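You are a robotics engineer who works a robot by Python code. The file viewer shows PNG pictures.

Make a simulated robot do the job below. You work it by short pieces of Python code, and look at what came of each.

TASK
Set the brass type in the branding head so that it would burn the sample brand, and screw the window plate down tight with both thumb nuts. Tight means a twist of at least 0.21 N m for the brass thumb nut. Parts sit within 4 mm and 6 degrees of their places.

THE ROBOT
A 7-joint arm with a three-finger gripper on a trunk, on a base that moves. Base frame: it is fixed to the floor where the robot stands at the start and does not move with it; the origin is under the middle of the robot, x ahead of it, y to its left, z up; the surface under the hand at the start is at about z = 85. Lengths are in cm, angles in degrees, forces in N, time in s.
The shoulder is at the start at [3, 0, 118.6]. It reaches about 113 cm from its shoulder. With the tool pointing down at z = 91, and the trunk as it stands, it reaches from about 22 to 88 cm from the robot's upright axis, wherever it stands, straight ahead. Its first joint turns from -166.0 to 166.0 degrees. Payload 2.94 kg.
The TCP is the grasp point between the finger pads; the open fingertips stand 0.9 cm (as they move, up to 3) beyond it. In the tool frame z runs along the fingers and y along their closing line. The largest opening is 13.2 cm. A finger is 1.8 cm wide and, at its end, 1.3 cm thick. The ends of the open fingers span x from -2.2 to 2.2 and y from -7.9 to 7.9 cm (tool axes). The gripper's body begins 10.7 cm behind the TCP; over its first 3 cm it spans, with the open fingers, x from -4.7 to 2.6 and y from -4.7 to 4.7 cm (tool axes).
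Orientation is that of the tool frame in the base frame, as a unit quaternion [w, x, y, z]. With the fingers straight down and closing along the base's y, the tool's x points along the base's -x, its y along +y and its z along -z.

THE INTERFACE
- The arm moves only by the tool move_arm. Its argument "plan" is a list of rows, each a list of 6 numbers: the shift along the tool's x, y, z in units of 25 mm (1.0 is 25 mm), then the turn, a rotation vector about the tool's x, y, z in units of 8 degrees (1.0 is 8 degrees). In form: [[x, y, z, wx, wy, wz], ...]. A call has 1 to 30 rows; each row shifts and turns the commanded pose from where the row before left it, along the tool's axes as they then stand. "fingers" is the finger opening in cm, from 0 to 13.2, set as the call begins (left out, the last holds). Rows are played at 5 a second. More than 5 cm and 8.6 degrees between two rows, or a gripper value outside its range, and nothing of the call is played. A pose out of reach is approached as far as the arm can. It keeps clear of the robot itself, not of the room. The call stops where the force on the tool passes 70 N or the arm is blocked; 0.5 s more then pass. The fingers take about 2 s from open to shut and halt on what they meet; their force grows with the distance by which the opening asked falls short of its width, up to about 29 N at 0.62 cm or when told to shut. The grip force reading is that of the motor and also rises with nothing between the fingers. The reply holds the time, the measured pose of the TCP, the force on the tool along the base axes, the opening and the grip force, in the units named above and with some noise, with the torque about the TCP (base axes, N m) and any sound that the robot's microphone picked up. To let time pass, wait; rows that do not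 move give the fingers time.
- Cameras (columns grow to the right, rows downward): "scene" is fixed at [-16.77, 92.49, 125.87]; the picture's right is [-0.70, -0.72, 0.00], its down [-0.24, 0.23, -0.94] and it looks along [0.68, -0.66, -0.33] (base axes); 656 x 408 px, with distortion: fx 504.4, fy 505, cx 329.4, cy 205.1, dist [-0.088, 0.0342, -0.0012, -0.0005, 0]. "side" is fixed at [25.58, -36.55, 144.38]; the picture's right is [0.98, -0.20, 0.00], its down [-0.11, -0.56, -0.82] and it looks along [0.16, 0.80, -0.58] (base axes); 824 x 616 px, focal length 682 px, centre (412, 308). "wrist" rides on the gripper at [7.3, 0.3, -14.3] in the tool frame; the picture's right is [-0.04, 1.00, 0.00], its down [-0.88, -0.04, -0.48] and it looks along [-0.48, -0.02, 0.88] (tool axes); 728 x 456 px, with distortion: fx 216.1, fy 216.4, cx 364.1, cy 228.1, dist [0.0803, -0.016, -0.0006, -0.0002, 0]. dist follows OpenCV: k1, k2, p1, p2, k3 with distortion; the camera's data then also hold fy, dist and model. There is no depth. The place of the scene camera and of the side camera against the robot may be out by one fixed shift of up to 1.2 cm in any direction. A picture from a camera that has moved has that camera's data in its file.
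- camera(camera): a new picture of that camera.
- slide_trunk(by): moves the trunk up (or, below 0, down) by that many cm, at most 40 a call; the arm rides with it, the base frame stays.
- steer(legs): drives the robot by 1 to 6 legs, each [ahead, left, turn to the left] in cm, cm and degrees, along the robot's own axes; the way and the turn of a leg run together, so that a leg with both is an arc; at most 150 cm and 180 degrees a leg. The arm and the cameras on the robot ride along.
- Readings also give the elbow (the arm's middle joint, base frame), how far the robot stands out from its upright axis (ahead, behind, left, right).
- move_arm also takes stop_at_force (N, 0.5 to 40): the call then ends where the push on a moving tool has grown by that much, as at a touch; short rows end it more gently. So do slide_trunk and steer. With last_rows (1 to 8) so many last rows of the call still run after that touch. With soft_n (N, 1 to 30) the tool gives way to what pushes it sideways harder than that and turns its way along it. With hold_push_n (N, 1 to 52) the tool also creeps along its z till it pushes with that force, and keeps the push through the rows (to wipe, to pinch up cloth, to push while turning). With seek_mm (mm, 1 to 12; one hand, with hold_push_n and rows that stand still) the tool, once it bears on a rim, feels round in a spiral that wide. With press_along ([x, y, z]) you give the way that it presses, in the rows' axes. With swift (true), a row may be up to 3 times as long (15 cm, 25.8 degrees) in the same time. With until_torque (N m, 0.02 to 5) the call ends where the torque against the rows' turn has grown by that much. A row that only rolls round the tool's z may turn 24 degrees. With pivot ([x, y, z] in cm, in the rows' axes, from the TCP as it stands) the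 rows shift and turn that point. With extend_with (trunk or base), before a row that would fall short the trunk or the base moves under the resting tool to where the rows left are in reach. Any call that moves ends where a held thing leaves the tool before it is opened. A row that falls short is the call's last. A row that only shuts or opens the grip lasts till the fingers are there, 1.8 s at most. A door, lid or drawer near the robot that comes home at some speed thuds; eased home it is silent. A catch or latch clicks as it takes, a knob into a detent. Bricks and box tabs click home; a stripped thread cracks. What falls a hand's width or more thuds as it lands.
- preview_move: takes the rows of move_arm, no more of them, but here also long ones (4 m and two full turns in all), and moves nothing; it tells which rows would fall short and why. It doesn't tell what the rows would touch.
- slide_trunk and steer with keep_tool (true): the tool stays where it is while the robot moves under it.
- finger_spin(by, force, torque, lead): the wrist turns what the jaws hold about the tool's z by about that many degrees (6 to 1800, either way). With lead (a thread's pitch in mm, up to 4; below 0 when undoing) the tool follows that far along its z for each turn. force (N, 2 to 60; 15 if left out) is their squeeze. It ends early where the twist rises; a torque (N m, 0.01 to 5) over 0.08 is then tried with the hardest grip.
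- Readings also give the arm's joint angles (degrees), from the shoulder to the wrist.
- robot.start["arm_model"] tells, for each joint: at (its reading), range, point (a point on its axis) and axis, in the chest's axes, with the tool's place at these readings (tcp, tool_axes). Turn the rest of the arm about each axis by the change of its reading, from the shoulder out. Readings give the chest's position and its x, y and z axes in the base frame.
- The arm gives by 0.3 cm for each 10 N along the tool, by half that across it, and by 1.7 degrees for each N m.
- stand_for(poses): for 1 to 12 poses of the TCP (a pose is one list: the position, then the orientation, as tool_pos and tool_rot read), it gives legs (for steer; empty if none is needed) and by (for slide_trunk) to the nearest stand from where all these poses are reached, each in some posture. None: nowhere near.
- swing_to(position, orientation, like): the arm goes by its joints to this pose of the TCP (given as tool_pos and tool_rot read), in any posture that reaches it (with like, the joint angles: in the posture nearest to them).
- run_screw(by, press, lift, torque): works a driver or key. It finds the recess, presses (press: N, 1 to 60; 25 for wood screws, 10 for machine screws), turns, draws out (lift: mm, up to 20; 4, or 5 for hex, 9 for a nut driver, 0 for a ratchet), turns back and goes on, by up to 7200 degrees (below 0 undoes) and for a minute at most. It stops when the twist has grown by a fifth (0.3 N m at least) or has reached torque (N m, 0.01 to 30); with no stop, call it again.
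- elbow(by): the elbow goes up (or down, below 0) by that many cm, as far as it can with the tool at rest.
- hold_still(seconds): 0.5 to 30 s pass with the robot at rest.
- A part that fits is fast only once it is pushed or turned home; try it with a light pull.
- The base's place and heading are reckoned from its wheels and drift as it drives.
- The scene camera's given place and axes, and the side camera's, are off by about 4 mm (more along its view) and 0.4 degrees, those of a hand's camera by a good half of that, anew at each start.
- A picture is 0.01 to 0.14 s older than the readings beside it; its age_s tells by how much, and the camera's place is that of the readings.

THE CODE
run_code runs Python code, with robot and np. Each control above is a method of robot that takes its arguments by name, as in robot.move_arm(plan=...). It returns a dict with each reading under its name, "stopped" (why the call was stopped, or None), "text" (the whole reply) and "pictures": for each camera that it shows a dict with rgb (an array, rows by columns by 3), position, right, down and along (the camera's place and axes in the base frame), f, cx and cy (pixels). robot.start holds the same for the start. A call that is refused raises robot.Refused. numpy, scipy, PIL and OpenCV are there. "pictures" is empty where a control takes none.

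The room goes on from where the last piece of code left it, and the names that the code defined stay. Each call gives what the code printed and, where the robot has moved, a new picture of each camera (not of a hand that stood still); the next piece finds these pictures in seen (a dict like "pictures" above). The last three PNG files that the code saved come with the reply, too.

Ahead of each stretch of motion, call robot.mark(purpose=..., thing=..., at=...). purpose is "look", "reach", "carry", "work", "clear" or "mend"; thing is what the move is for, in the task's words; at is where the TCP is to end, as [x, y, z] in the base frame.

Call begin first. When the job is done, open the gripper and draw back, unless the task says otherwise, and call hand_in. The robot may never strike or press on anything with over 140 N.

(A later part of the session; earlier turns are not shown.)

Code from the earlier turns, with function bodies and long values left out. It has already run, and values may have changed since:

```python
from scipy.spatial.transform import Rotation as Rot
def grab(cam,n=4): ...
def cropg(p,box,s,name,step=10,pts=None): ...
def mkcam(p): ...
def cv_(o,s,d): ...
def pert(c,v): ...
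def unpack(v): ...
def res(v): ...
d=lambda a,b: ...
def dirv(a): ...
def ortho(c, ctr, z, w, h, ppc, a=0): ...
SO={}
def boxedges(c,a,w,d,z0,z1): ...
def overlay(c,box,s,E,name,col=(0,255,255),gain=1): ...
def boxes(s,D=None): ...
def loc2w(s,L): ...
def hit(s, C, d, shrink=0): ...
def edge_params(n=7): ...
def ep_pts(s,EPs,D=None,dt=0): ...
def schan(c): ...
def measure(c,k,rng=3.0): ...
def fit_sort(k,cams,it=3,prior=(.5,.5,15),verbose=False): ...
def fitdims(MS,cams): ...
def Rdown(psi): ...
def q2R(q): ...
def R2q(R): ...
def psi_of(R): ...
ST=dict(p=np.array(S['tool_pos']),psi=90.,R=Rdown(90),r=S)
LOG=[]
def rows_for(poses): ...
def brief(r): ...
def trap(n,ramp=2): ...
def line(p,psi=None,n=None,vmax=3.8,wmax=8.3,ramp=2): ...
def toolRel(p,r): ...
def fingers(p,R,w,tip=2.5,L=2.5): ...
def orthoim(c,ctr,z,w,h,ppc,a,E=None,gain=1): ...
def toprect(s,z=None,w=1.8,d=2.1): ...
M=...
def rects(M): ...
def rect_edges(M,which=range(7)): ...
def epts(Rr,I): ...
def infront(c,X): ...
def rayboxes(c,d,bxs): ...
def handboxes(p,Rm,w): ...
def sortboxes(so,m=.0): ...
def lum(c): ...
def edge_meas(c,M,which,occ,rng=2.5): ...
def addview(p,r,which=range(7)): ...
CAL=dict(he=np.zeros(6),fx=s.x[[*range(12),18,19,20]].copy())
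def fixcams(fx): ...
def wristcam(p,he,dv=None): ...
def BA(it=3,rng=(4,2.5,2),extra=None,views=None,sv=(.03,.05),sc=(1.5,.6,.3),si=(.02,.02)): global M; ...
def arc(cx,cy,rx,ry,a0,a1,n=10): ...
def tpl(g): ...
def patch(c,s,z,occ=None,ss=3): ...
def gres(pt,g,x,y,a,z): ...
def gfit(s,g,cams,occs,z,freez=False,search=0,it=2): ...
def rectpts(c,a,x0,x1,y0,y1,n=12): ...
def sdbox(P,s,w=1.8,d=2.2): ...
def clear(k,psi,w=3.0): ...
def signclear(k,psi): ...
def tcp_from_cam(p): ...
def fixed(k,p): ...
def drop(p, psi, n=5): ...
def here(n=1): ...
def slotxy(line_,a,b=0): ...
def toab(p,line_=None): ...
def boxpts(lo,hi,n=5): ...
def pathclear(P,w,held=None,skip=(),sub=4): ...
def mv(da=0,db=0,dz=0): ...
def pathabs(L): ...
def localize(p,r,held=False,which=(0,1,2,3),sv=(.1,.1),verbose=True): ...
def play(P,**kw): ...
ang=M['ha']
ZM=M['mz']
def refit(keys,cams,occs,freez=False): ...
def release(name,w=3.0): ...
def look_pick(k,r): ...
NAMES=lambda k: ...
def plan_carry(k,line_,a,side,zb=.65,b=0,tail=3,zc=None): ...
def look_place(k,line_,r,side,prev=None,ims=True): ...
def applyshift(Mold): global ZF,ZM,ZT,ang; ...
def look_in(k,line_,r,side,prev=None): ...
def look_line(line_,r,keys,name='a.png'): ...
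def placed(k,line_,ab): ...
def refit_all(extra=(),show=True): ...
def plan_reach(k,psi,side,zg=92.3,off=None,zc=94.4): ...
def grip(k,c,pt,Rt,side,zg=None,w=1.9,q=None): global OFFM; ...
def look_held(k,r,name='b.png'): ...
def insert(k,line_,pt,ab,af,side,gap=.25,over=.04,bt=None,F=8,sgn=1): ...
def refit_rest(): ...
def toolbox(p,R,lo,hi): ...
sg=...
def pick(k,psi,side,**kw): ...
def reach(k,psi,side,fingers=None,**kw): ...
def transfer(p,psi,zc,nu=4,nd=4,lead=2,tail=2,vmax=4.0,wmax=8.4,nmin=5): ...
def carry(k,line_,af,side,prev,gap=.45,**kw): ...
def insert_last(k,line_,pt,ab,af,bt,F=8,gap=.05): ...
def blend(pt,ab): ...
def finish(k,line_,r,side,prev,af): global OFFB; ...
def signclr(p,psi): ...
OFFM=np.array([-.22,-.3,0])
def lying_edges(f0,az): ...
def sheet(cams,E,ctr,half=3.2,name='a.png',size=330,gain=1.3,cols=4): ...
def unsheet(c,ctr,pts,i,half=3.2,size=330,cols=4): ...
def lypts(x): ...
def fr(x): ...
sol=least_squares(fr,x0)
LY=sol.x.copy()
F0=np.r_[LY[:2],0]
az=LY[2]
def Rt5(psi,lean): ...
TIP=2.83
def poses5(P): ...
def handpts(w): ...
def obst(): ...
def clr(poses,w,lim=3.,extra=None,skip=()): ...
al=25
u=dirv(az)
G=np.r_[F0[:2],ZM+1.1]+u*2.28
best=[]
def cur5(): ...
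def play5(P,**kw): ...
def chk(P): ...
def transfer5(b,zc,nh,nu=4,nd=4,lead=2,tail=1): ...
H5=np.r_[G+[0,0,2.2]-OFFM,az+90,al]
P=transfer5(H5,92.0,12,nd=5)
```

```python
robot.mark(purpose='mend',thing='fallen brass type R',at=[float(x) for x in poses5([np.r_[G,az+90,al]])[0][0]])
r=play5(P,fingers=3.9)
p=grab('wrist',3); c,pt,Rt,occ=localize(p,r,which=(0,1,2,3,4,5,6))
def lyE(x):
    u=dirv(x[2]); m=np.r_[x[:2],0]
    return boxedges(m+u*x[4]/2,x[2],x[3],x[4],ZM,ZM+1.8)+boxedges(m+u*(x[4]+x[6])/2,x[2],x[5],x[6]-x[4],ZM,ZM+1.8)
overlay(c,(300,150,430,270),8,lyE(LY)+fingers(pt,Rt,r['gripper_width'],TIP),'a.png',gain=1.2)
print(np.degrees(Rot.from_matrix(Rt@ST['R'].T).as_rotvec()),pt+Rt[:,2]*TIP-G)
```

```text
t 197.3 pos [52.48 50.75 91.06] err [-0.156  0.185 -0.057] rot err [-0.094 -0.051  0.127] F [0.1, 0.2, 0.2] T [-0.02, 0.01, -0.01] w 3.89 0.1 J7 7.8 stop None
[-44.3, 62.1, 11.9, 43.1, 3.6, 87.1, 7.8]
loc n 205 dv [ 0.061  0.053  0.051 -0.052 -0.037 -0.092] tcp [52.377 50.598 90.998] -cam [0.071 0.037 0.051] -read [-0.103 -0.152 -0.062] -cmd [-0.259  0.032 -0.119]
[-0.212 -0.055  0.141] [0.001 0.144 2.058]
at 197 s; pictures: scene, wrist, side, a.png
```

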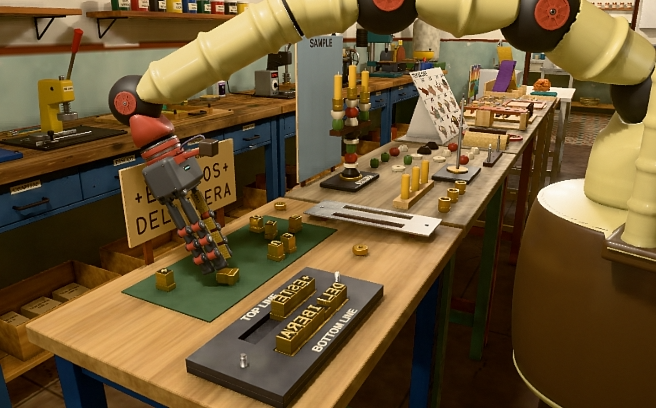

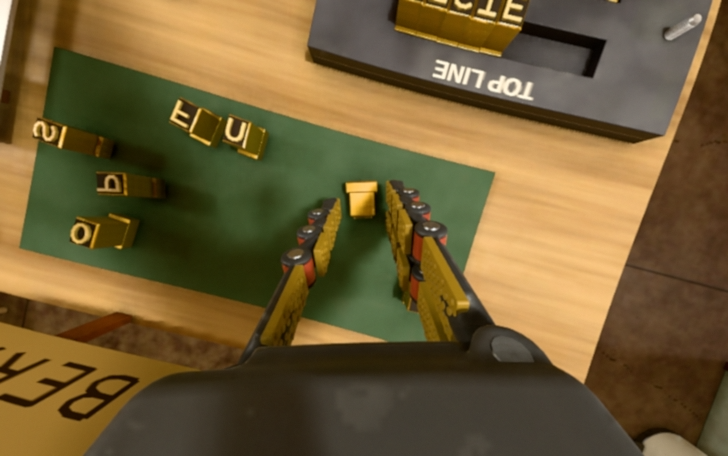

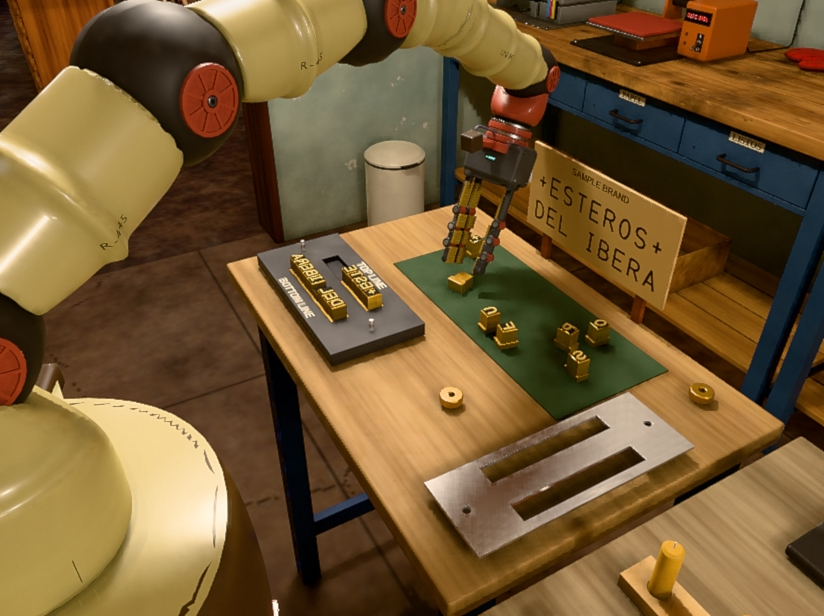

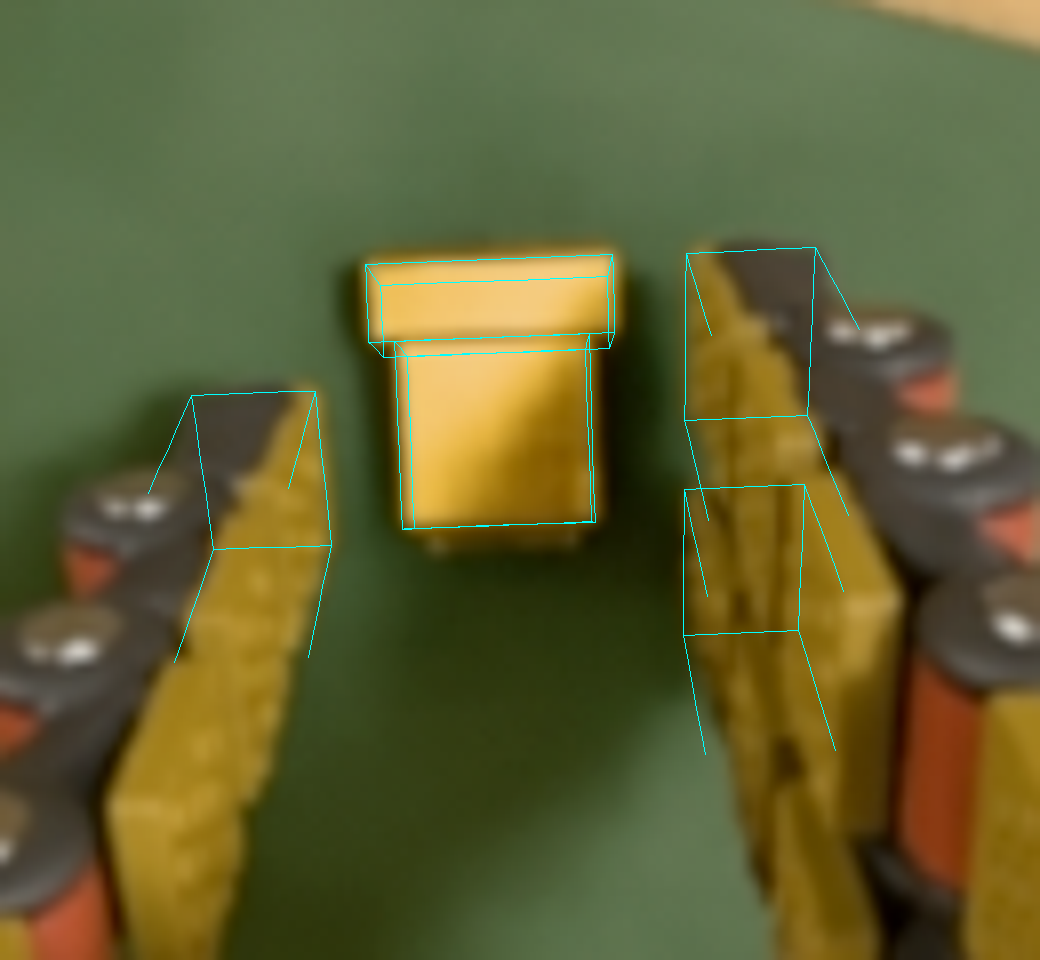

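```python
tipn=pt+Rt[:,2]*TIP; Gt=np.r_[F0[:2],ZM+1.12]+u*2.32+dirv(az+90)*0.0
d5=np.r_[Gt-tipn,0,0]; print(d5); a=cur5()
P=a+np.array([.6,1,1,1,1,1])[:,None]*d5; P[:,2]=a[2]+np.array([.15,.38,.61,.82,.95,1])*d5[2]
r=play5(P,stop_at_force=6)
p=grab('wrist',3); c,pt,Rt,occ=localize(p,r,which=(0,1,2,3,4,5,6)); tipn=pt+Rt[:,2]*TIP; print('u,v,h',(tipn-F0)@u,(tipn-F0)@dirv(az+90),tipn[2]-ZM)
overlay(c,(300,150,430,270),8,lyE(LY)+fingers(pt,Rt,r['gripper_width'],TIP),'a.png',gain=1.2)
```

```text
[ 0.031 -0.121 -2.038  0.     0.   ]
t 198.8 pos [52.46 50.43 89.17] err [-0.207 -0.015  0.091] rot err [-0.036 -0.15   0.241] F [-0.1, 0.4, -0.1] T [0.01, 0.03, -0.02] w 3.89 0.0 J7 7.6 stop None
[-44.2, 63.4, 12.3, 42.7, 3.5, 85.9, 7.6]
loc n 173 dv [-0.055  0.027 -0.043 -0.029 -0.087 -0.025] tcp [52.473 50.417 89.146] -cam [-0.03   0.018 -0.042] -read [ 0.013 -0.013 -0.024] -cmd [-0.194 -0.028  0.067]
u,v,h 2.346425946048477 -0.08926220462587331 1.302796122997151
at 199 s; pictures: scene, wrist, side, a.png
```

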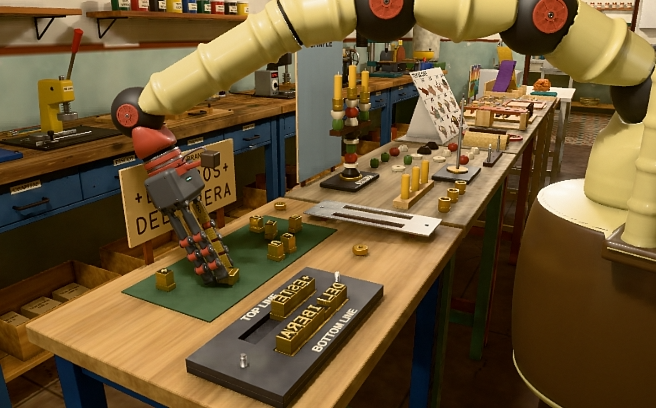

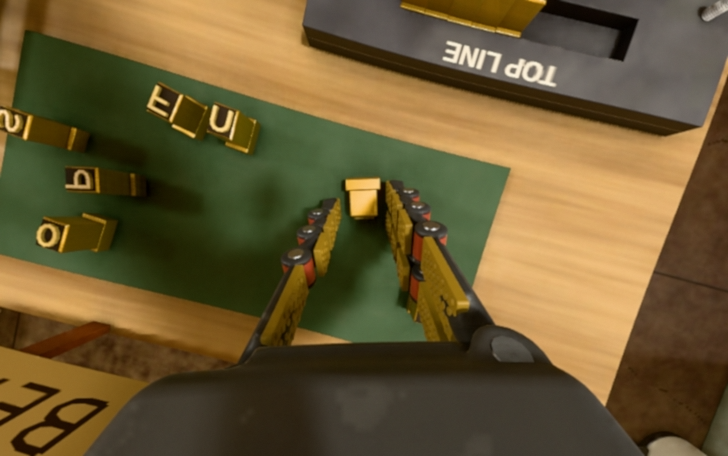

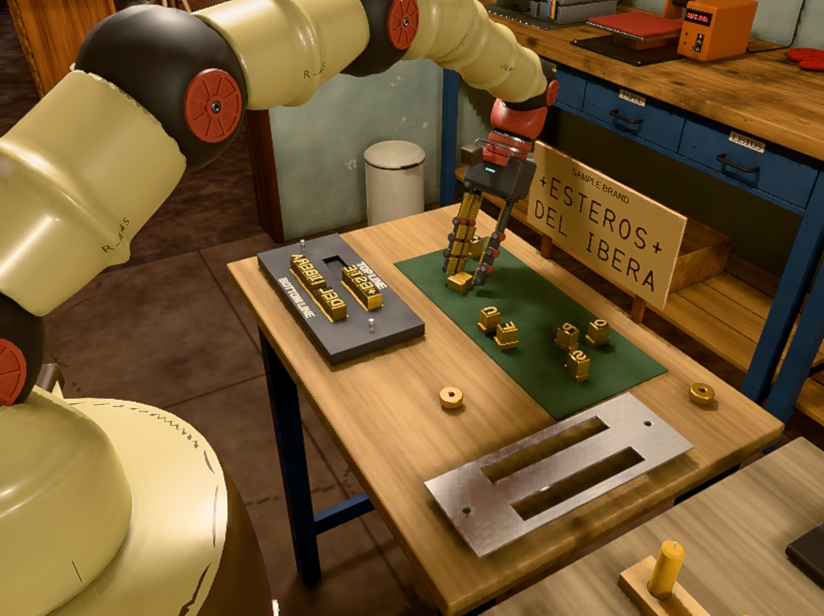

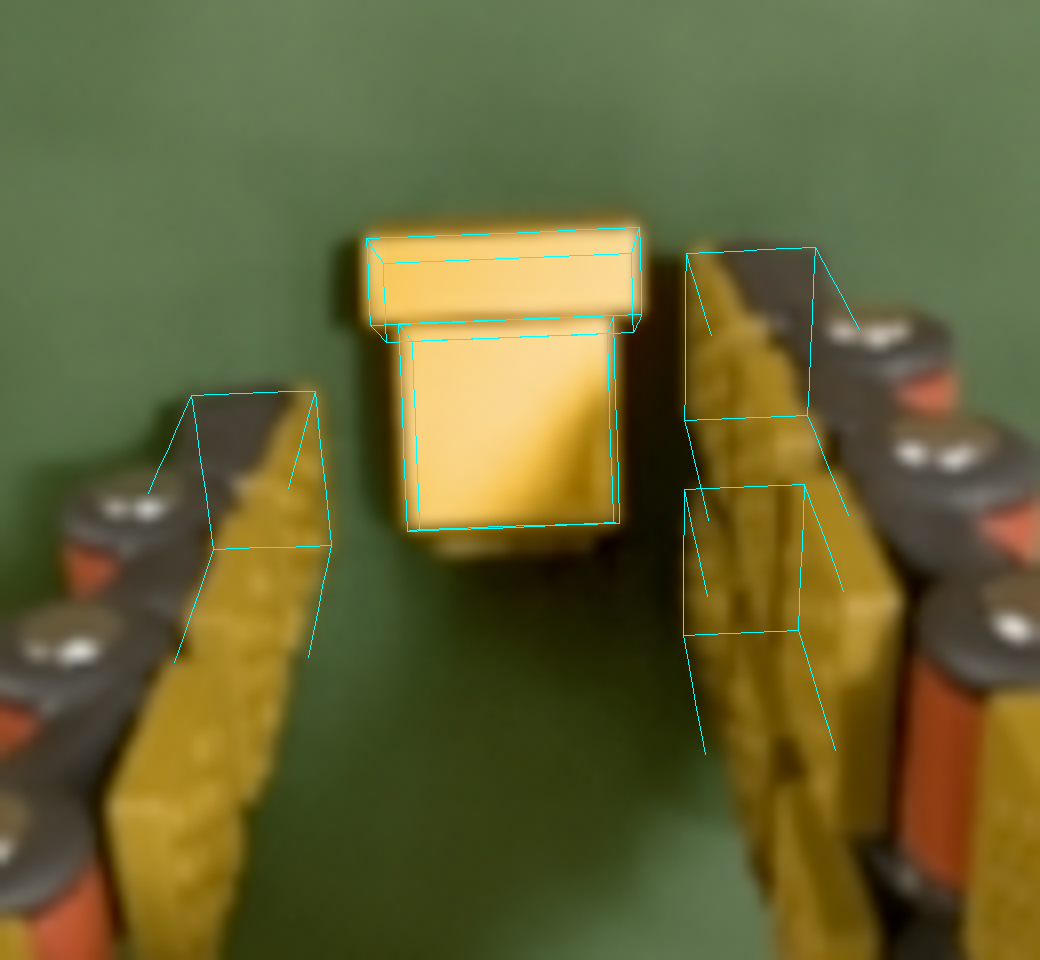

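```python
a=cur5(); b=a+np.r_[-u*.02+dirv(az+90)*.05+[0,0,-.16],0,0]
r=play5([b,b,b,b,b,b],fingers=1.7)
p=grab('wrist',3); c,pt,Rt,occ=localize(p,r,True,which=(0,1,2,3,4,5,6)); tipn=pt+Rt[:,2]*TIP; print('u,v,h',(tipn-F0)@u,(tipn-F0)@dirv(az+90),tipn[2]-ZM)
overlay(c,(300,150,430,270),8,lyE(LY),'a.png',gain=1.2)
print([ (q['gripper_width'],q['gripper_force']) for q in p['rs']])
```

```text
t 201.2 pos [52.4  50.56 88.97] err [-0.222  0.086  0.051] rot err [-0.242  0.046  0.177] F [0.0, 0.9, 0.0] T [0.0, 0.0, 0.03] w 2.38 27.5 J7 7.6 stop None
[-44.2, 63.6, 12.3, 42.6, 3.6, 85.9, 7.6]
loc n 170 dv [-0.079 -0.006 -0.112 -0.013 -0.079  0.019] tcp [52.405 50.406 88.926] -cam [-0.057 -0.01  -0.111] -read [ 0.005 -0.154 -0.044] -cmd [-0.217 -0.068  0.007]
u,v,h 2.277937299653443 -0.05550156193327127 1.0854468573699592
Traceback (most recent call last):
  File "code69", line 5, in <module>
    print([ (q['gripper_width'],q['gripper_force']) for q in p['rs']])
             ~^^^^^^^^^^^^^^^^^
KeyError: 'gripper_width'
at 201 s; pictures: scene, wrist, side, a.png
```

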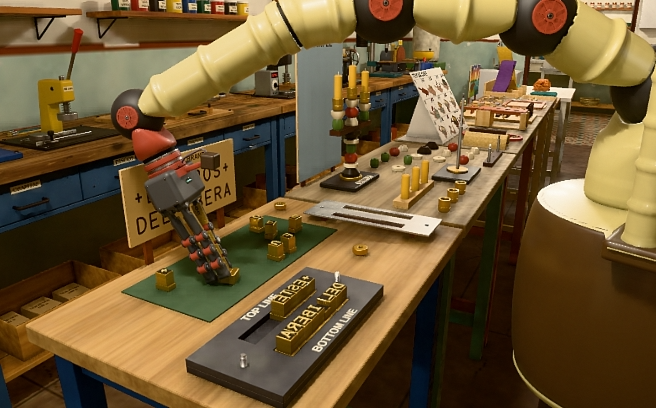

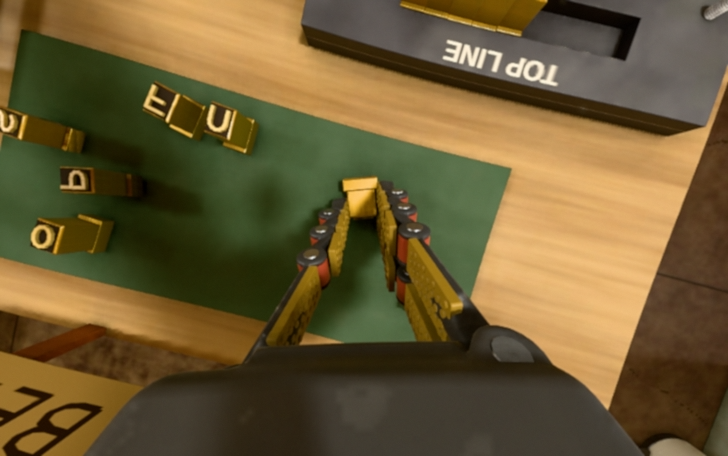

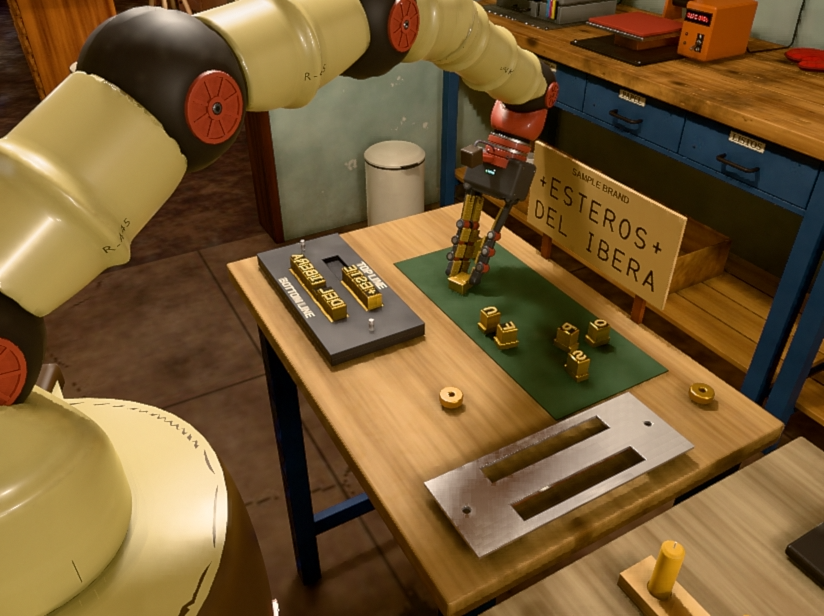

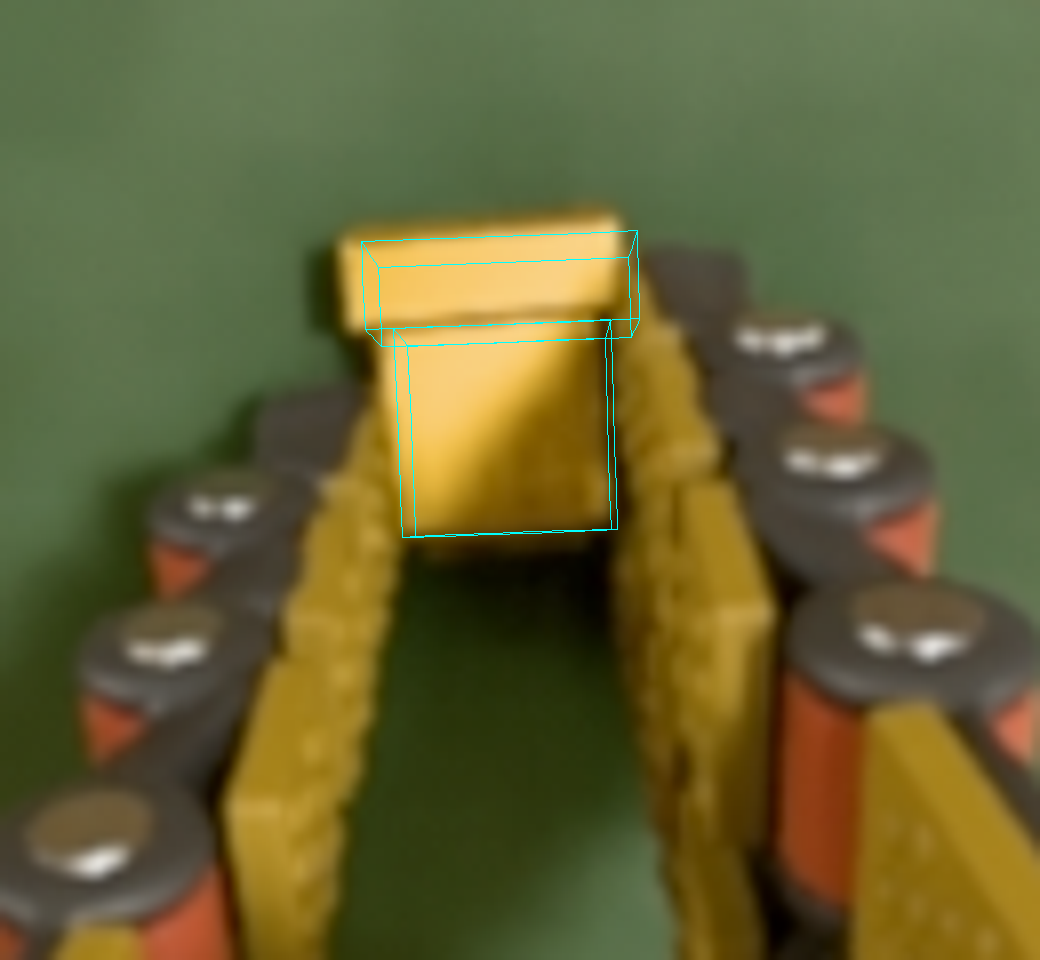

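```python
a=cur5(); SD=np.array([57.3,48.2]); N=14
h=np.r_[0,trap(N-1)]; b=np.r_[SD-OFFM[:2],ZM+3.15,131.5,-53]
P=a+h[:,None]*(b-a); P[:,2]=a[2]+np.r_[trap(6,1.5),np.ones(N-6)]*(ZM+3.5-a[2])+np.r_[np.zeros(N-4),trap(4)]*(b[2]-ZM-3.5)
ok=chk(P)
# sort corners in tool frame
cs_=np.array([np.r_[F0[:2],ZM]+u*uu+dirv(az+90)*vv+[0,0,hh] for uu in(-.05,3.4) for vv in(-1.4,1.4) for hh in(0,1.8)]); SC=(cs_-pt)@Rt
print([round(float((p_+SC@R_.T)[:,2].min()-ZM),2) for p_,R_ in poses5(P)])
print(clr(poses5(P[1:]),2.4,3,extra={'sort':SC}))
```

```text
14 rows, max step 0.722888092542831 6.954569766235761
would fall short: row 13 (row 13: joint 3 at its end (1 is at the shoulder); short by 0.5 cm and 6.0 degrees; another posture of the arm reaches the last pose; with extend_with the robot looks for a place from which the rows are in reach)
[0.17, 0.62, 0.89, 1.16, 1.44, 1.43, 1.26, 1.12, 1.02, 0.96, 0.89, 0.76, 0.66, 0.64]
{('fing', 'mat'): (0.9, 0), ('kn', '+a'): (2.92, 0), ('kn', 'mat'): (2.56, 12), ('sort', 'mat'): (0.62, 0), ('link', 'U'): (3.0, 12), ('cam', 'head'): (2.64, 12)}
at 201 s; pictures: scene, wrist, side
```

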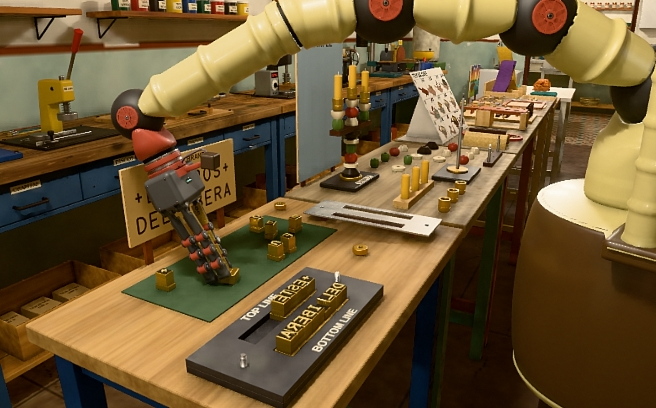

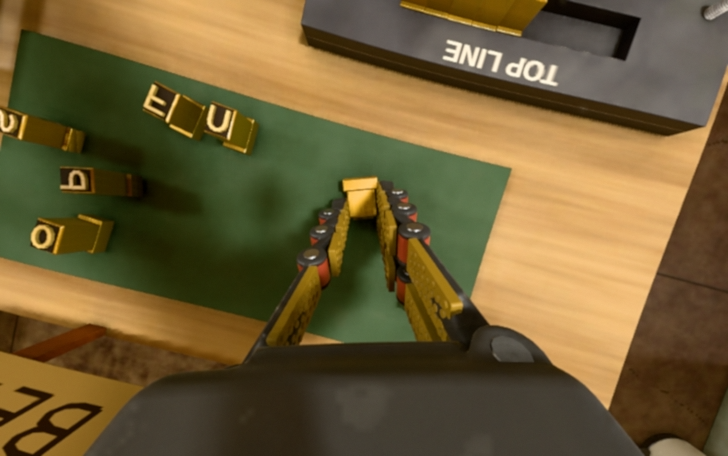

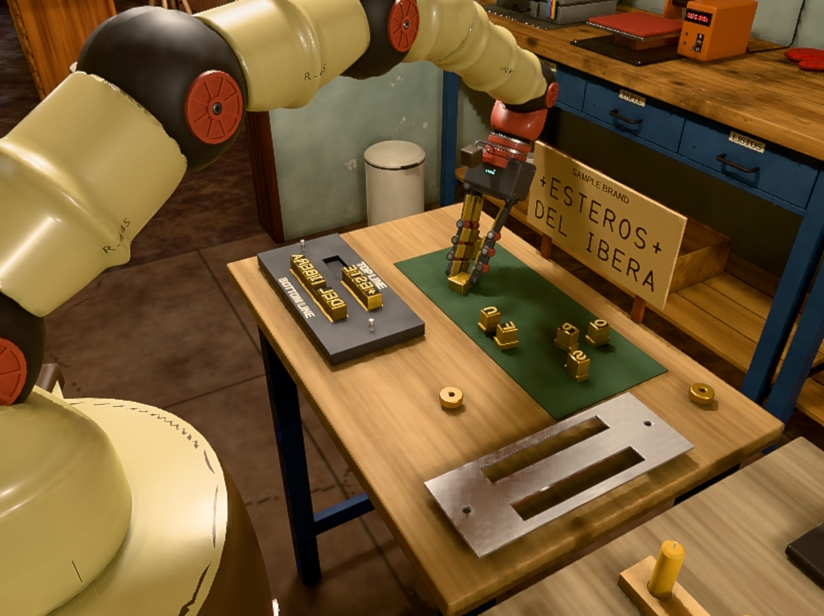

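```python
am=robot.start['arm_model']; print(am)
def standpath(SD,ps_,le,N=14,hz=3.15):
    a=cur5(); h=np.r_[0,trap(N-1)]; b=np.r_[np.array(SD)-OFFM[:2],ZM+hz,ps_,le]
    P=a+h[:,None]*(b-a); P[:,2]=a[2]+np.r_[trap(6,1.5),np.ones(N-6)]*(ZM+3.5-a[2])+np.r_[np.zeros(N-4),trap(4)]*(b[2]-ZM-3.5); return P
for SD in[(57.3,48.2),(59,47.5)]:
  for ps_ in(115,120,125,130,136,142,150):
    P=standpath(SD,ps_,-53); print(SD,ps_,robot.preview_move(plan=rows_for(poses5(P)))['text'][:130])
```

```text
{'at': [-17.11, -0.77, 14.13, 107.42, 0.01, 59.09, 17.11], 'range': [[-164.0, 164.0], [-84.0, 118.0], [-26.0, 95.0], [2.0, 147.0], [-164.0, 164.0], [-115.0, 115.0], [-172.0, 172.0]], 'point': [[2.67, -0.19, -17.68], [2.61, -0.22, 0.12], [2.25, -0.35, 22.47], [10.98, 2.32, 43.3], [23.87, 6.3, 40.16], [46.97, 13.42, 25.89], [47.01, 13.44, 18.89]], 'axis': [[0.0033, 0.0018, -1.0], [-0.2943, 0.9557, 0.0008], [-0.2943, 0.9557, 0.0008], [-0.2943, 0.9557, 0.0008], [0.8228, 0.2538, -0.5085], [-0.2942, 0.9557, 0.0009], [0.0055, 0.0026, -1.0]], 'slides': [False, False, False, False, False, False, False], 'tcp': [47.12, 13.49, -0.91], 'tool_axes': [[-1.0, 0.0, -0.0055], [-0.0001, 1.0, 0.0026], [0.0055, 0.0026, -1.0]]}
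(57.3, 48.2) 115 every row is in reach
(57.3, 48.2) 120 every row is in reach
(57.3, 48.2) 125 every row is in reach
(57.3, 48.2) 130 every row is in reach
(57.3, 48.2) 136 every row is in reach
(57.3, 48.2) 142 every row is in reach
(57.3, 48.2) 150 every row is in reach
(59, 47.5) 115 every row is in reach
(59, 47.5) 120 every row is in reach
(59, 47.5) 125 every row is in reach
(59, 47.5) 130 would fall short: row 14 (row 14: joint 3, 5 at its end (1 is at the shoulder); short by 0.4 cm and 2.0 degrees; another posture o
(59, 47.5) 136 every row is in reach
(59, 47.5) 142 every row is in reach
(59, 47.5) 150 every row is in reach
at 201 s; pictures: scene, wrist, side
```

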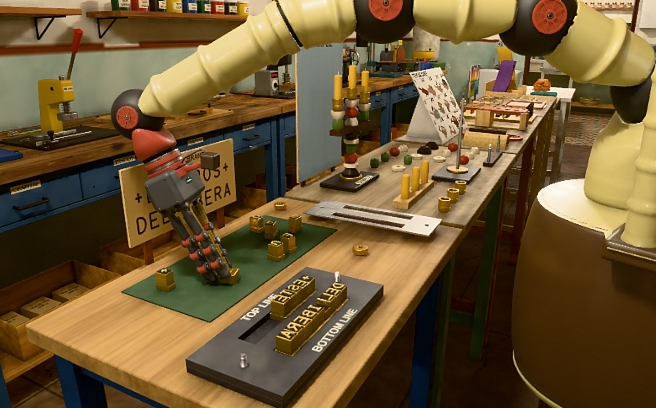

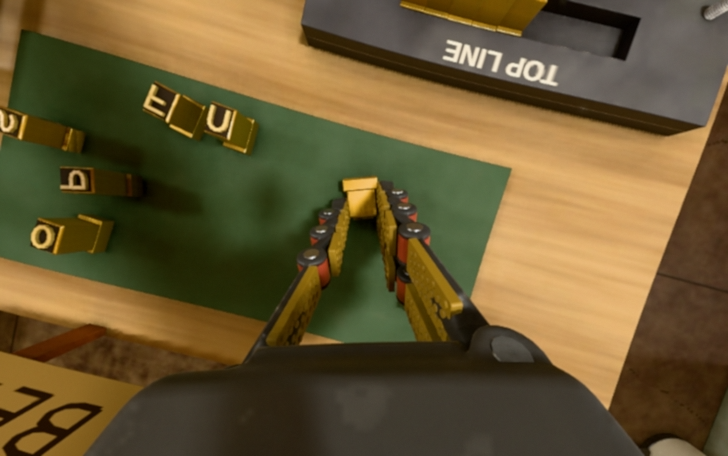

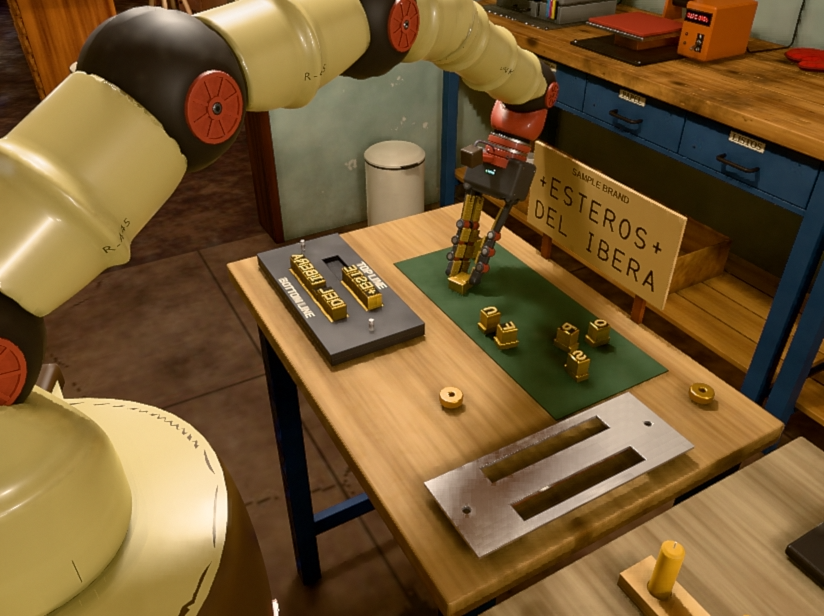

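```python
best=[]
for x in np.arange(52,60.1,1):
  for y in np.arange(47,54.1,1):
    for ps_ in (150,156):
        o=clr(poses5([np.r_[x,y,ZM+2.5,ps_,-53]]),4.0,4); m=min([v[0] for k,v in o.items() if k not in(('fing','mat'),('kn','mat'))]+[4])
        o2=clr(poses5([np.r_[x,y,ZM+2.1,ps_,0]]),4.0,4); m2=min([v[0] for k,v in o2.items() if k[1]!='mat']+[4])
        best.append((round(min(m,m2),2),m,m2,x,y,ps_))
best.sort(reverse=True); print(np.array(best[:12]))
def ikq(p,R,j3,sgn=1):
    # rough closed-form posture, to judge wrist angles
    W=p-R[:,2]*26.8-np.array([3.05,.45,118.56]); a1=np.arctan2(W[1],W[0]); rr=np.hypot(*W[:2]); D=np.hypot(rr,W[2])
    L1=np.sqrt(22.4**2+22.8**2+2*22.4*22.8*np.cos(np.radians(j3+10))); L2=41.5
    fp=np.pi/2-np.arctan2(W[2],rr)+np.arccos(np.clip((D*D+L2*L2-L1*L1)/(2*D*L2),-1,1))+np.radians(5.8)
    e=np.array([np.cos(a1),np.sin(a1),0]); n=np.array([-e[1],e[0],0]); f=e*np.sin(fp)+[0,0,np.cos(fp)]; g=np.cross(n,f); z=R[:,2]
    return np.round([np.degrees(np.arctan2(z@n,z@g)),np.degrees(np.arccos(z@f))]).astype(int).tolist()
for SD,ps_ in[((best[0][3],best[0][4]),best[0][5]),((54,50),156)]:
    P=standpath(SD,ps_,-53,N=18); print(SD,ps_,[ikq(p_,R_,30) for p_,R_ in poses5(P)]); pv=robot.preview_move(plan=rows_for(poses5(P))); print(pv)
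```

```text
[[  3.39   3.51   3.39  54.    51.   156.  ]
 [  3.24   3.24   3.89  53.    51.   156.  ]
 [  3.1    3.3    3.1   56.    50.   150.  ]
 [  3.1    3.1    4.    52.    51.   156.  ]
 [  3.03   3.03   3.5   55.    50.   150.  ]
 [  3.     3.23   3.    53.    52.   156.  ]
 [  3.     3.     3.2   54.    51.   150.  ]
 [  2.99   2.99   3.29  52.    52.   156.  ]
 [  2.96   2.96   4.    54.    50.   156.  ]
 [  2.85   2.85   3.96  55.    50.   156.  ]
 [  2.84   2.84   4.    56.    49.   150.  ]
 [  2.77   2.77   3.96  57.    49.   150.  ]]
(np.float64(54.0), np.float64(51.0)) 156 [[4, 92], [3, 90], [2, 81], [1, 73], [1, 65], [0, 57], [0, 48], [0, 40], [2, 32], [5, 24], [14, 16], [37, 10], [90, 9], [123, 14], [134, 21], [137, 29], [138, 36], [138, 38]]
{'stopped': None, 'text': 'every row is in reach', 'every row is in reach': '', 'pictures': {}}
(54, 50) 156 [[4, 92], [3, 90], [2, 81], [1, 73], [1, 65], [0, 56], [0, 48], [1, 40], [2, 32], [6, 24], [15, 16], [40, 10], [93, 9], [123, 15], [133, 22], [137, 30], [138, 37], [138, 39]]
{'stopped': None, 'text': 'every row is in reach', 'every row is in reach': '', 'pictures': {}}
at 201 s; pictures: scene, wrist, side
```

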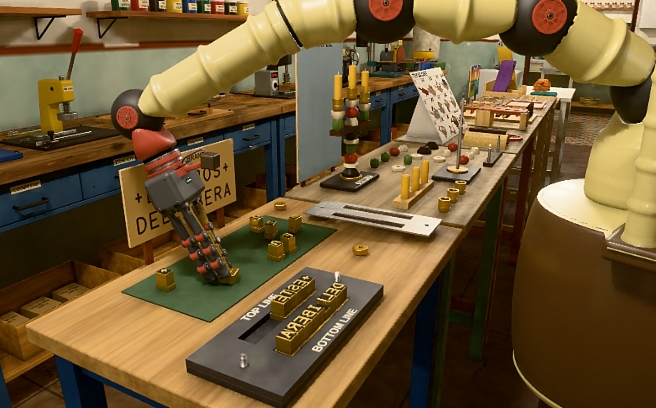

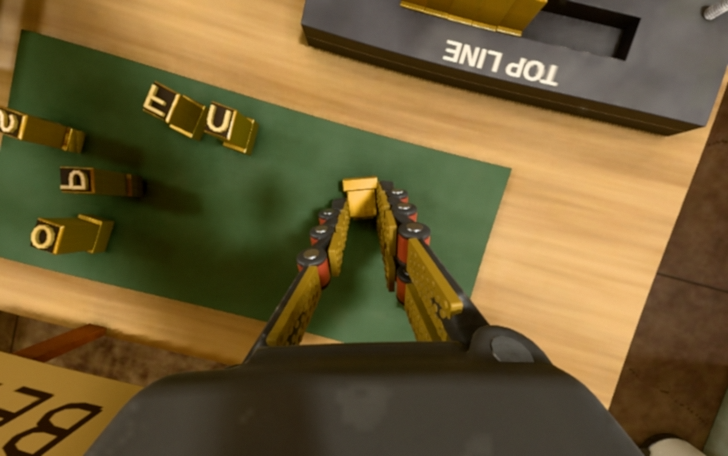

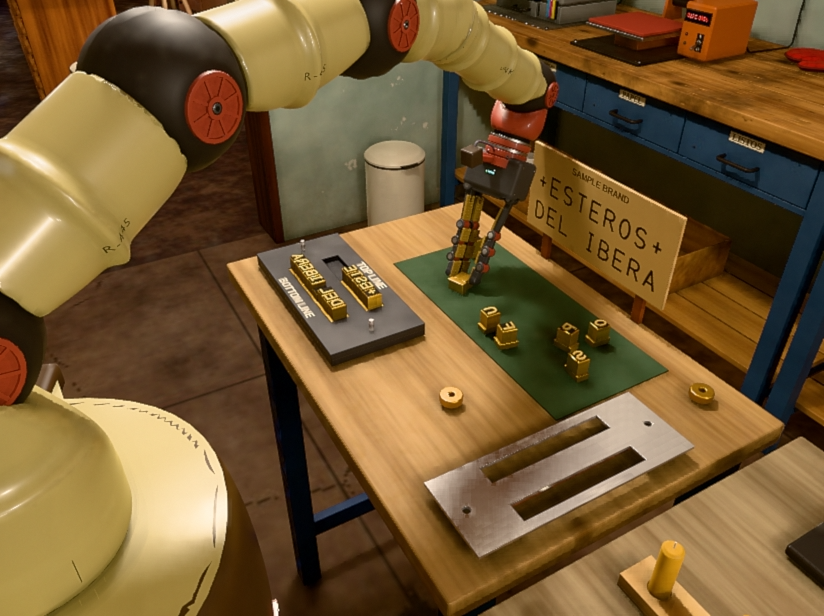

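```python
a=cur5(); SD=np.array([53.5,50.8]); 
le=np.array([25,23.5,18.5,12,5.5,-1,-7.5,-14,-19.5,-24,-28,-32,-36.5,-42,-48,-53,-55.]); N=len(le)
hp=np.r_[0,trap(11),np.ones(N-12)]
P=np.c_[a[:2]+hp[:,None]*(SD-OFFM[:2]-a[:2]),a[2]+np.r_[trap(6,1.5),np.ones(N-6)]*(ZM+3.6-a[2])+np.r_[np.zeros(N-4),trap(4)]*(-.4),a[3]+hp*(160-a[3]),le]
print([ikq(p_,R_,30) for p_,R_ in poses5(P)]); ok=chk(P)
print([round(float((p_+SC@R_.T)[:,2].min()-ZM),2) for p_,R_ in poses5(P)])
o=clr(poses5(P[1:]),2.4,3,extra={'sort':SC}); print(o)
assert ok and min(v[0] for k,v in o.items() if k[1]!='mat')>1.8
robot.mark(purpose='mend',thing='fallen brass type R',at=[float(x) for x in poses5(P[-1:])[0][0]])
r=play5(P)
p=grab('wrist',3); cropg(p,(300,150,430,270),8,'a.png')
```

```text
[[4, 92], [3, 89], [2, 80], [0, 70], [0, 59], [0, 49], [2, 39], [7, 29], [18, 22], [34, 18], [54, 17], [75, 17], [96, 19], [115, 24], [126, 32], [131, 39], [133, 42]]
17 rows, max step 0.624643000474713 7.4968879162298
every row is in reach
[0.18, 0.65, 0.99, 1.29, 1.6, 1.6, 1.43, 1.28, 1.19, 1.12, 1.08, 1.05, 1.03, 0.99, 0.85, 0.74, 0.72]
{('fing', 'mat'): (0.93, 0), ('kn', '+a'): (2.93, 0), ('kn', 'mat'): (2.49, 15), ('sort', 'mat'): (0.65, 0), ('cam', 'F'): (2.78, 15)}
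t 205.1 pos [52.81 48.62 90.03] err [-0.153 -0.125 -0.069] rot err [ 0.136 -0.097 -0.134] F [-0.5, -0.1, -1.0] T [-0.08, -0.03, -0.02] w 2.2 17.7 J7 -134.2 stop None
[-33.5, -2.7, 96.9, 47.1, 108.6, 30.8, -134.2]
at 205 s; pictures: scene, wrist, side, a.png
```

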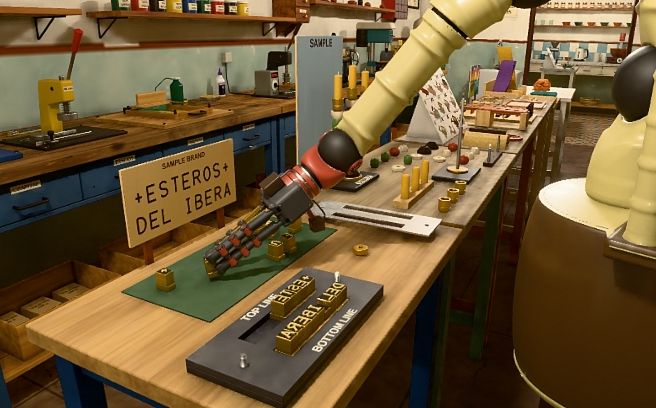

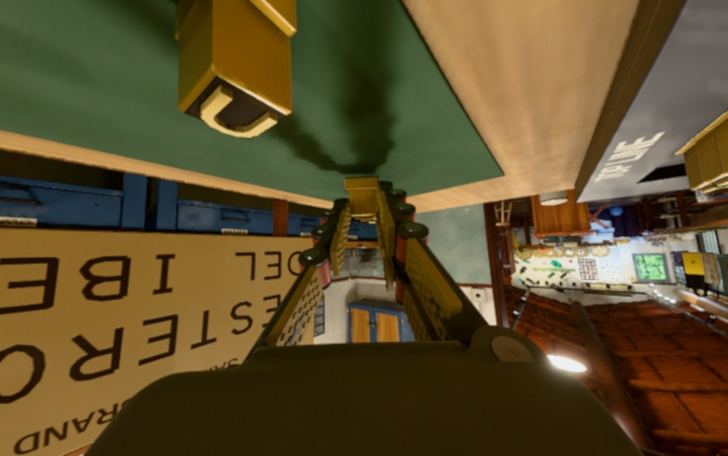

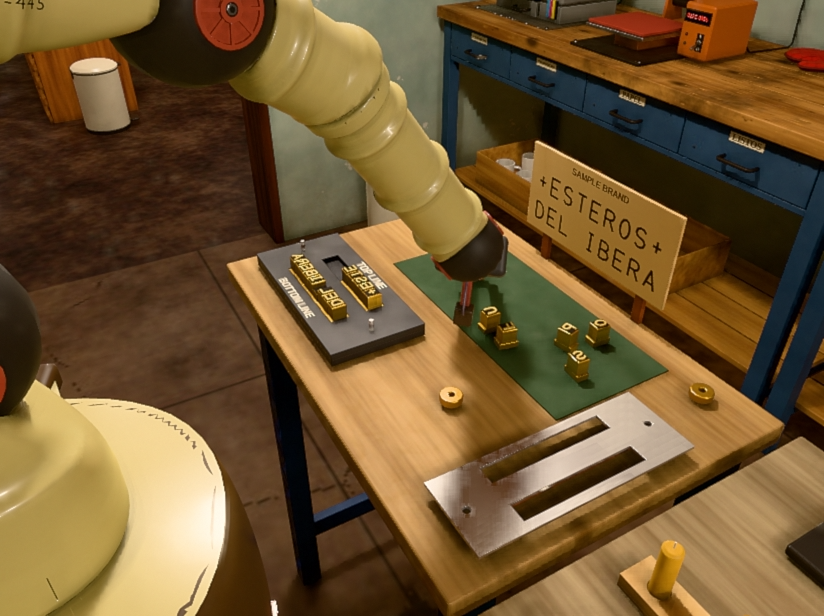

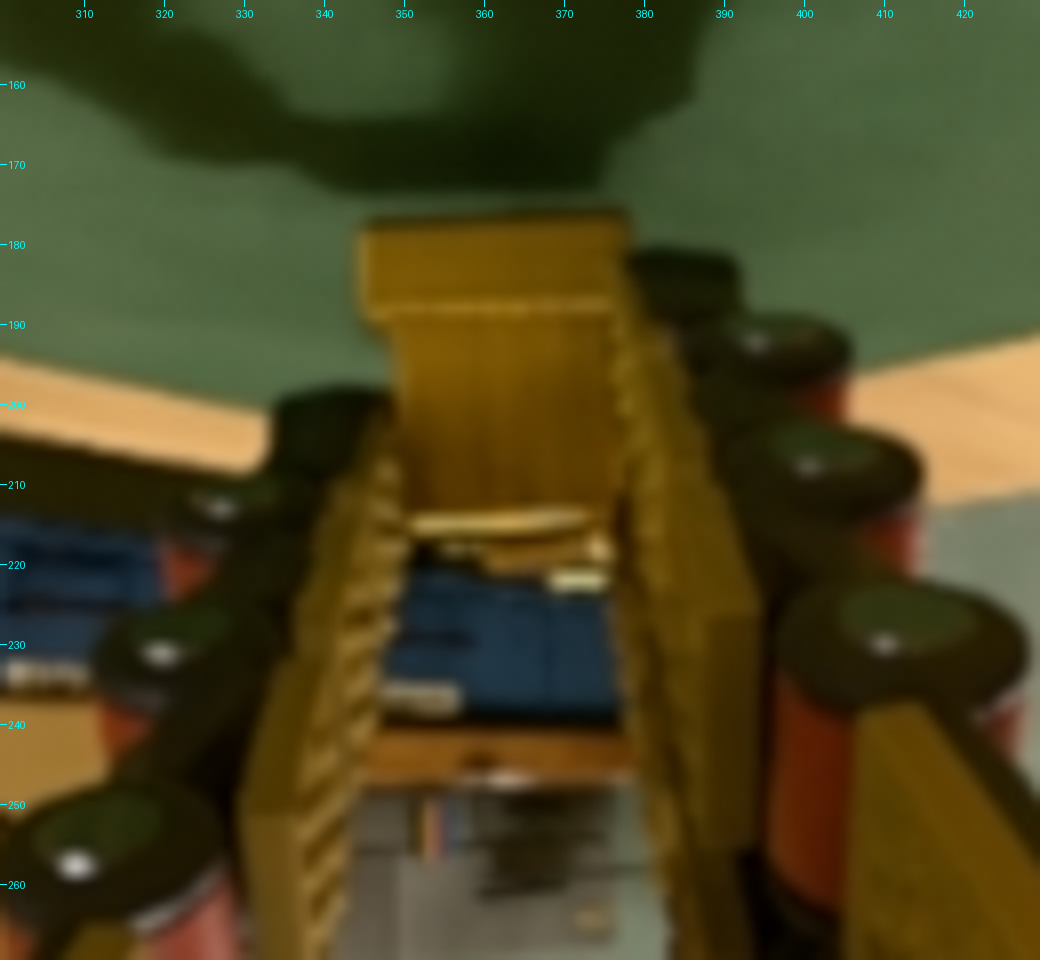

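```python
pt0,Rt0=pt.copy(),Rt.copy()
pt1,Rt1=tcp_from_cam(p); cw=wristcam(mkcam(p),CAL['he'],np.zeros(6))
T=lambda X:pt1+Rt1@(Rt0.T@(X-pt0))
E=[(T(a_),T(b_)) for a_,b_ in lyE(LY)]
overlay(cw,(325,160,400,235),12,E,'a.png',gain=1.6)
pc=grab('scene',6); cC=fixed('scene',pc)
overlay(cC,(185,235,245,295),14,E+fingers(pt1,Rt1,2.2,TIP)[:0],'b.png',gain=1.5)
print(min(min(a_[2],b_[2]) for a_,b_ in E)-ZM)
```

```text
0.8178812014371601
at 205 s; pictures: a.png, b.png
```

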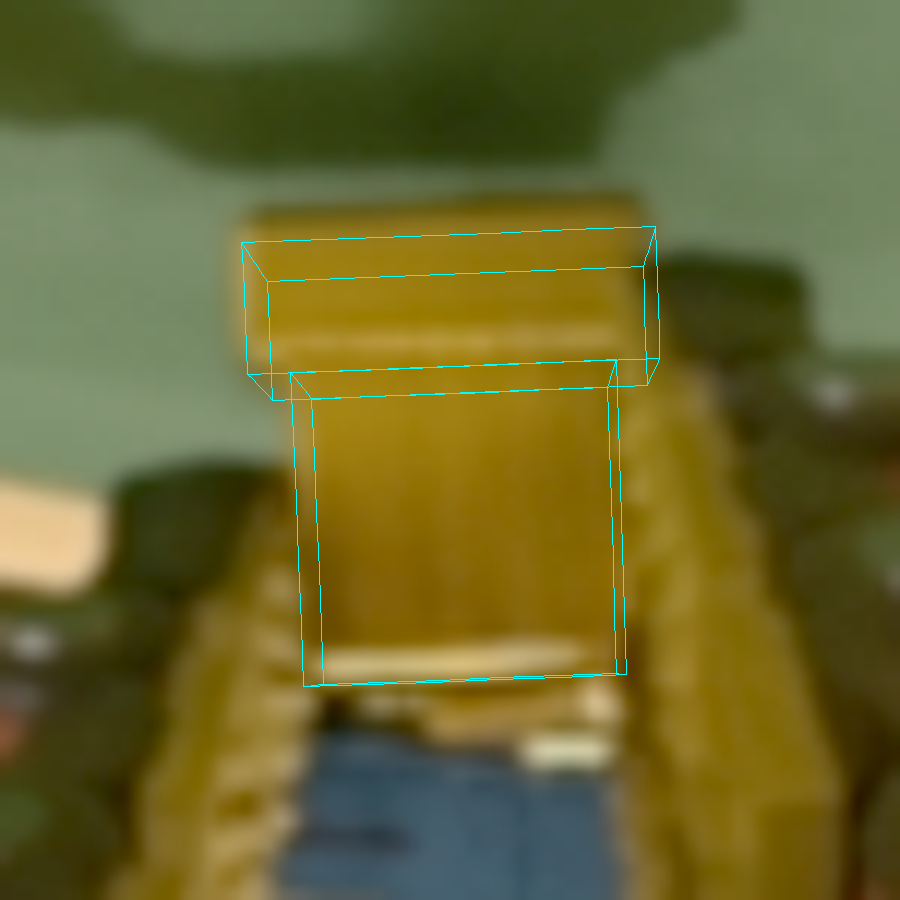

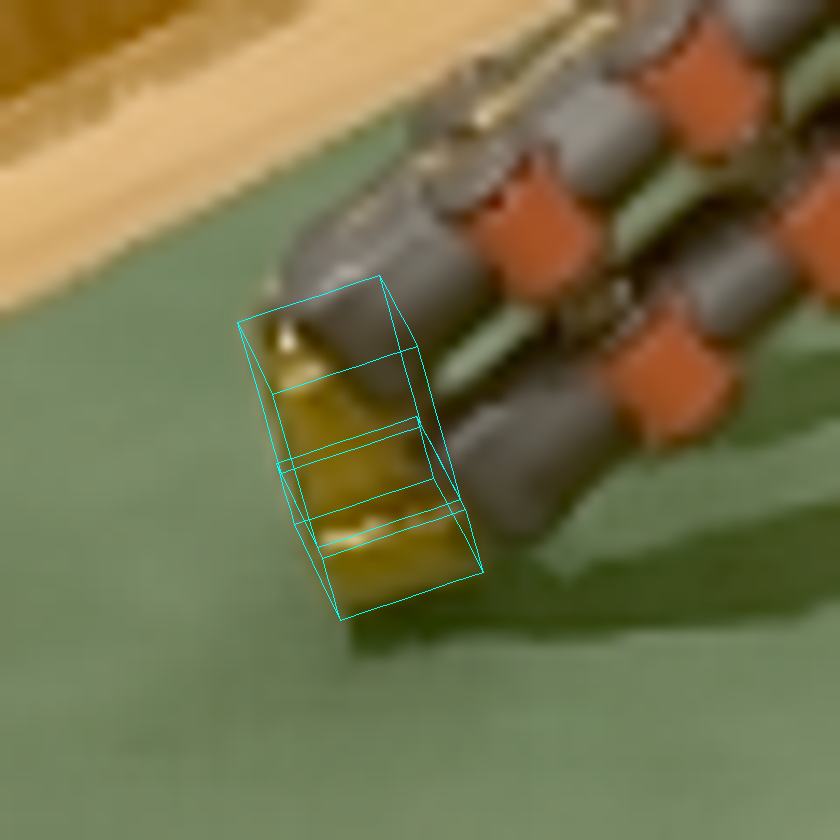

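```python
a=cur5(); P=a+np.array([[0,0,-.15,0,-1],[0,0,-.3,0,-2],[0,0,-.42,0,-2.5],[0,0,-.52,0,-2.5],[0,0,-.62,0,-2.5],[0,0,-.72,0,-2.5],[0,0,-.8,0,-2.5]])
assert chk(P); print(clr(poses5(P[-1:]),3.6,3))
r=play5(P,stop_at_force=2.5); print(r['text'])
p=grab('wrist',3); cropg(p,(325,160,400,235),12,'a.png'); pc=grab('scene',6); cropg(pc,(185,235,245,295),14,'b.png')
```

```text
7 rows, max step 0.1931212646055785 0.9999999999999962
every row is in reach
{('fing', 'mat'): (0.54, 0), ('link', 'U'): (2.71, 0), ('kn', 'mat'): (1.54, 0), ('cam', 'F'): (2.34, 0), ('cam', 'mat'): (2.47, 0)}
t on row -1.51
t 207.3 pos [52.72 48.65 89.4 ] err [-0.22  -0.03   0.003] rot err [-0.06   0.014 -0.159] F [0.0, 1.5, 0.5] T [0.04, -0.02, 0.0] w 2.2 17.7 J7 -142.3 stop stopped in row 7: the force on the tool changed by as much as was asked; the commanded pose now lies on the row's line, as far along as the tool got
[-33.1, 1.0, 92.9, 50.9, 116.0, 34.1, -142.3]
time_s: 207.3
tool_pos: [52.72, 48.65, 89.4]
tool_rot: [0.394, -0.502, 0.719, 0.275]
contact_force: [0.0, 1.5, 0.5]
ft_torque: [0.04, -0.02, 0.0]
gripper_width: 2.2
gripper_force: 17.7
joint angles: [-33.1, 1.0, 92.9, 50.9, 116.0, 34.1, -142.3]
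elbow: [21.9, 12.24, 135.41]
joints allow a turn about the tool's z of: [340.0, -30.0]
trunk travel left (down, up): [-25.2, 28.8]
robot x, y, heading: [0.19, -0.38, -0.1]
stands out: [56.0, 27.0, 52.8, 27.0]
chest position: [0.56, 0.35, 118.61]
chest axes: [[1.0, 0.0, -0.0036], [0.0, 1.0, -0.0032], [0.0036, 0.0032, 1.0]]
stopped in row 7: the force on the tool changed by as much as was asked; the commanded pose now lies on the row's line, as far along as the tool got
at 207 s; pictures: scene, wrist, side, a.png, b.png
```

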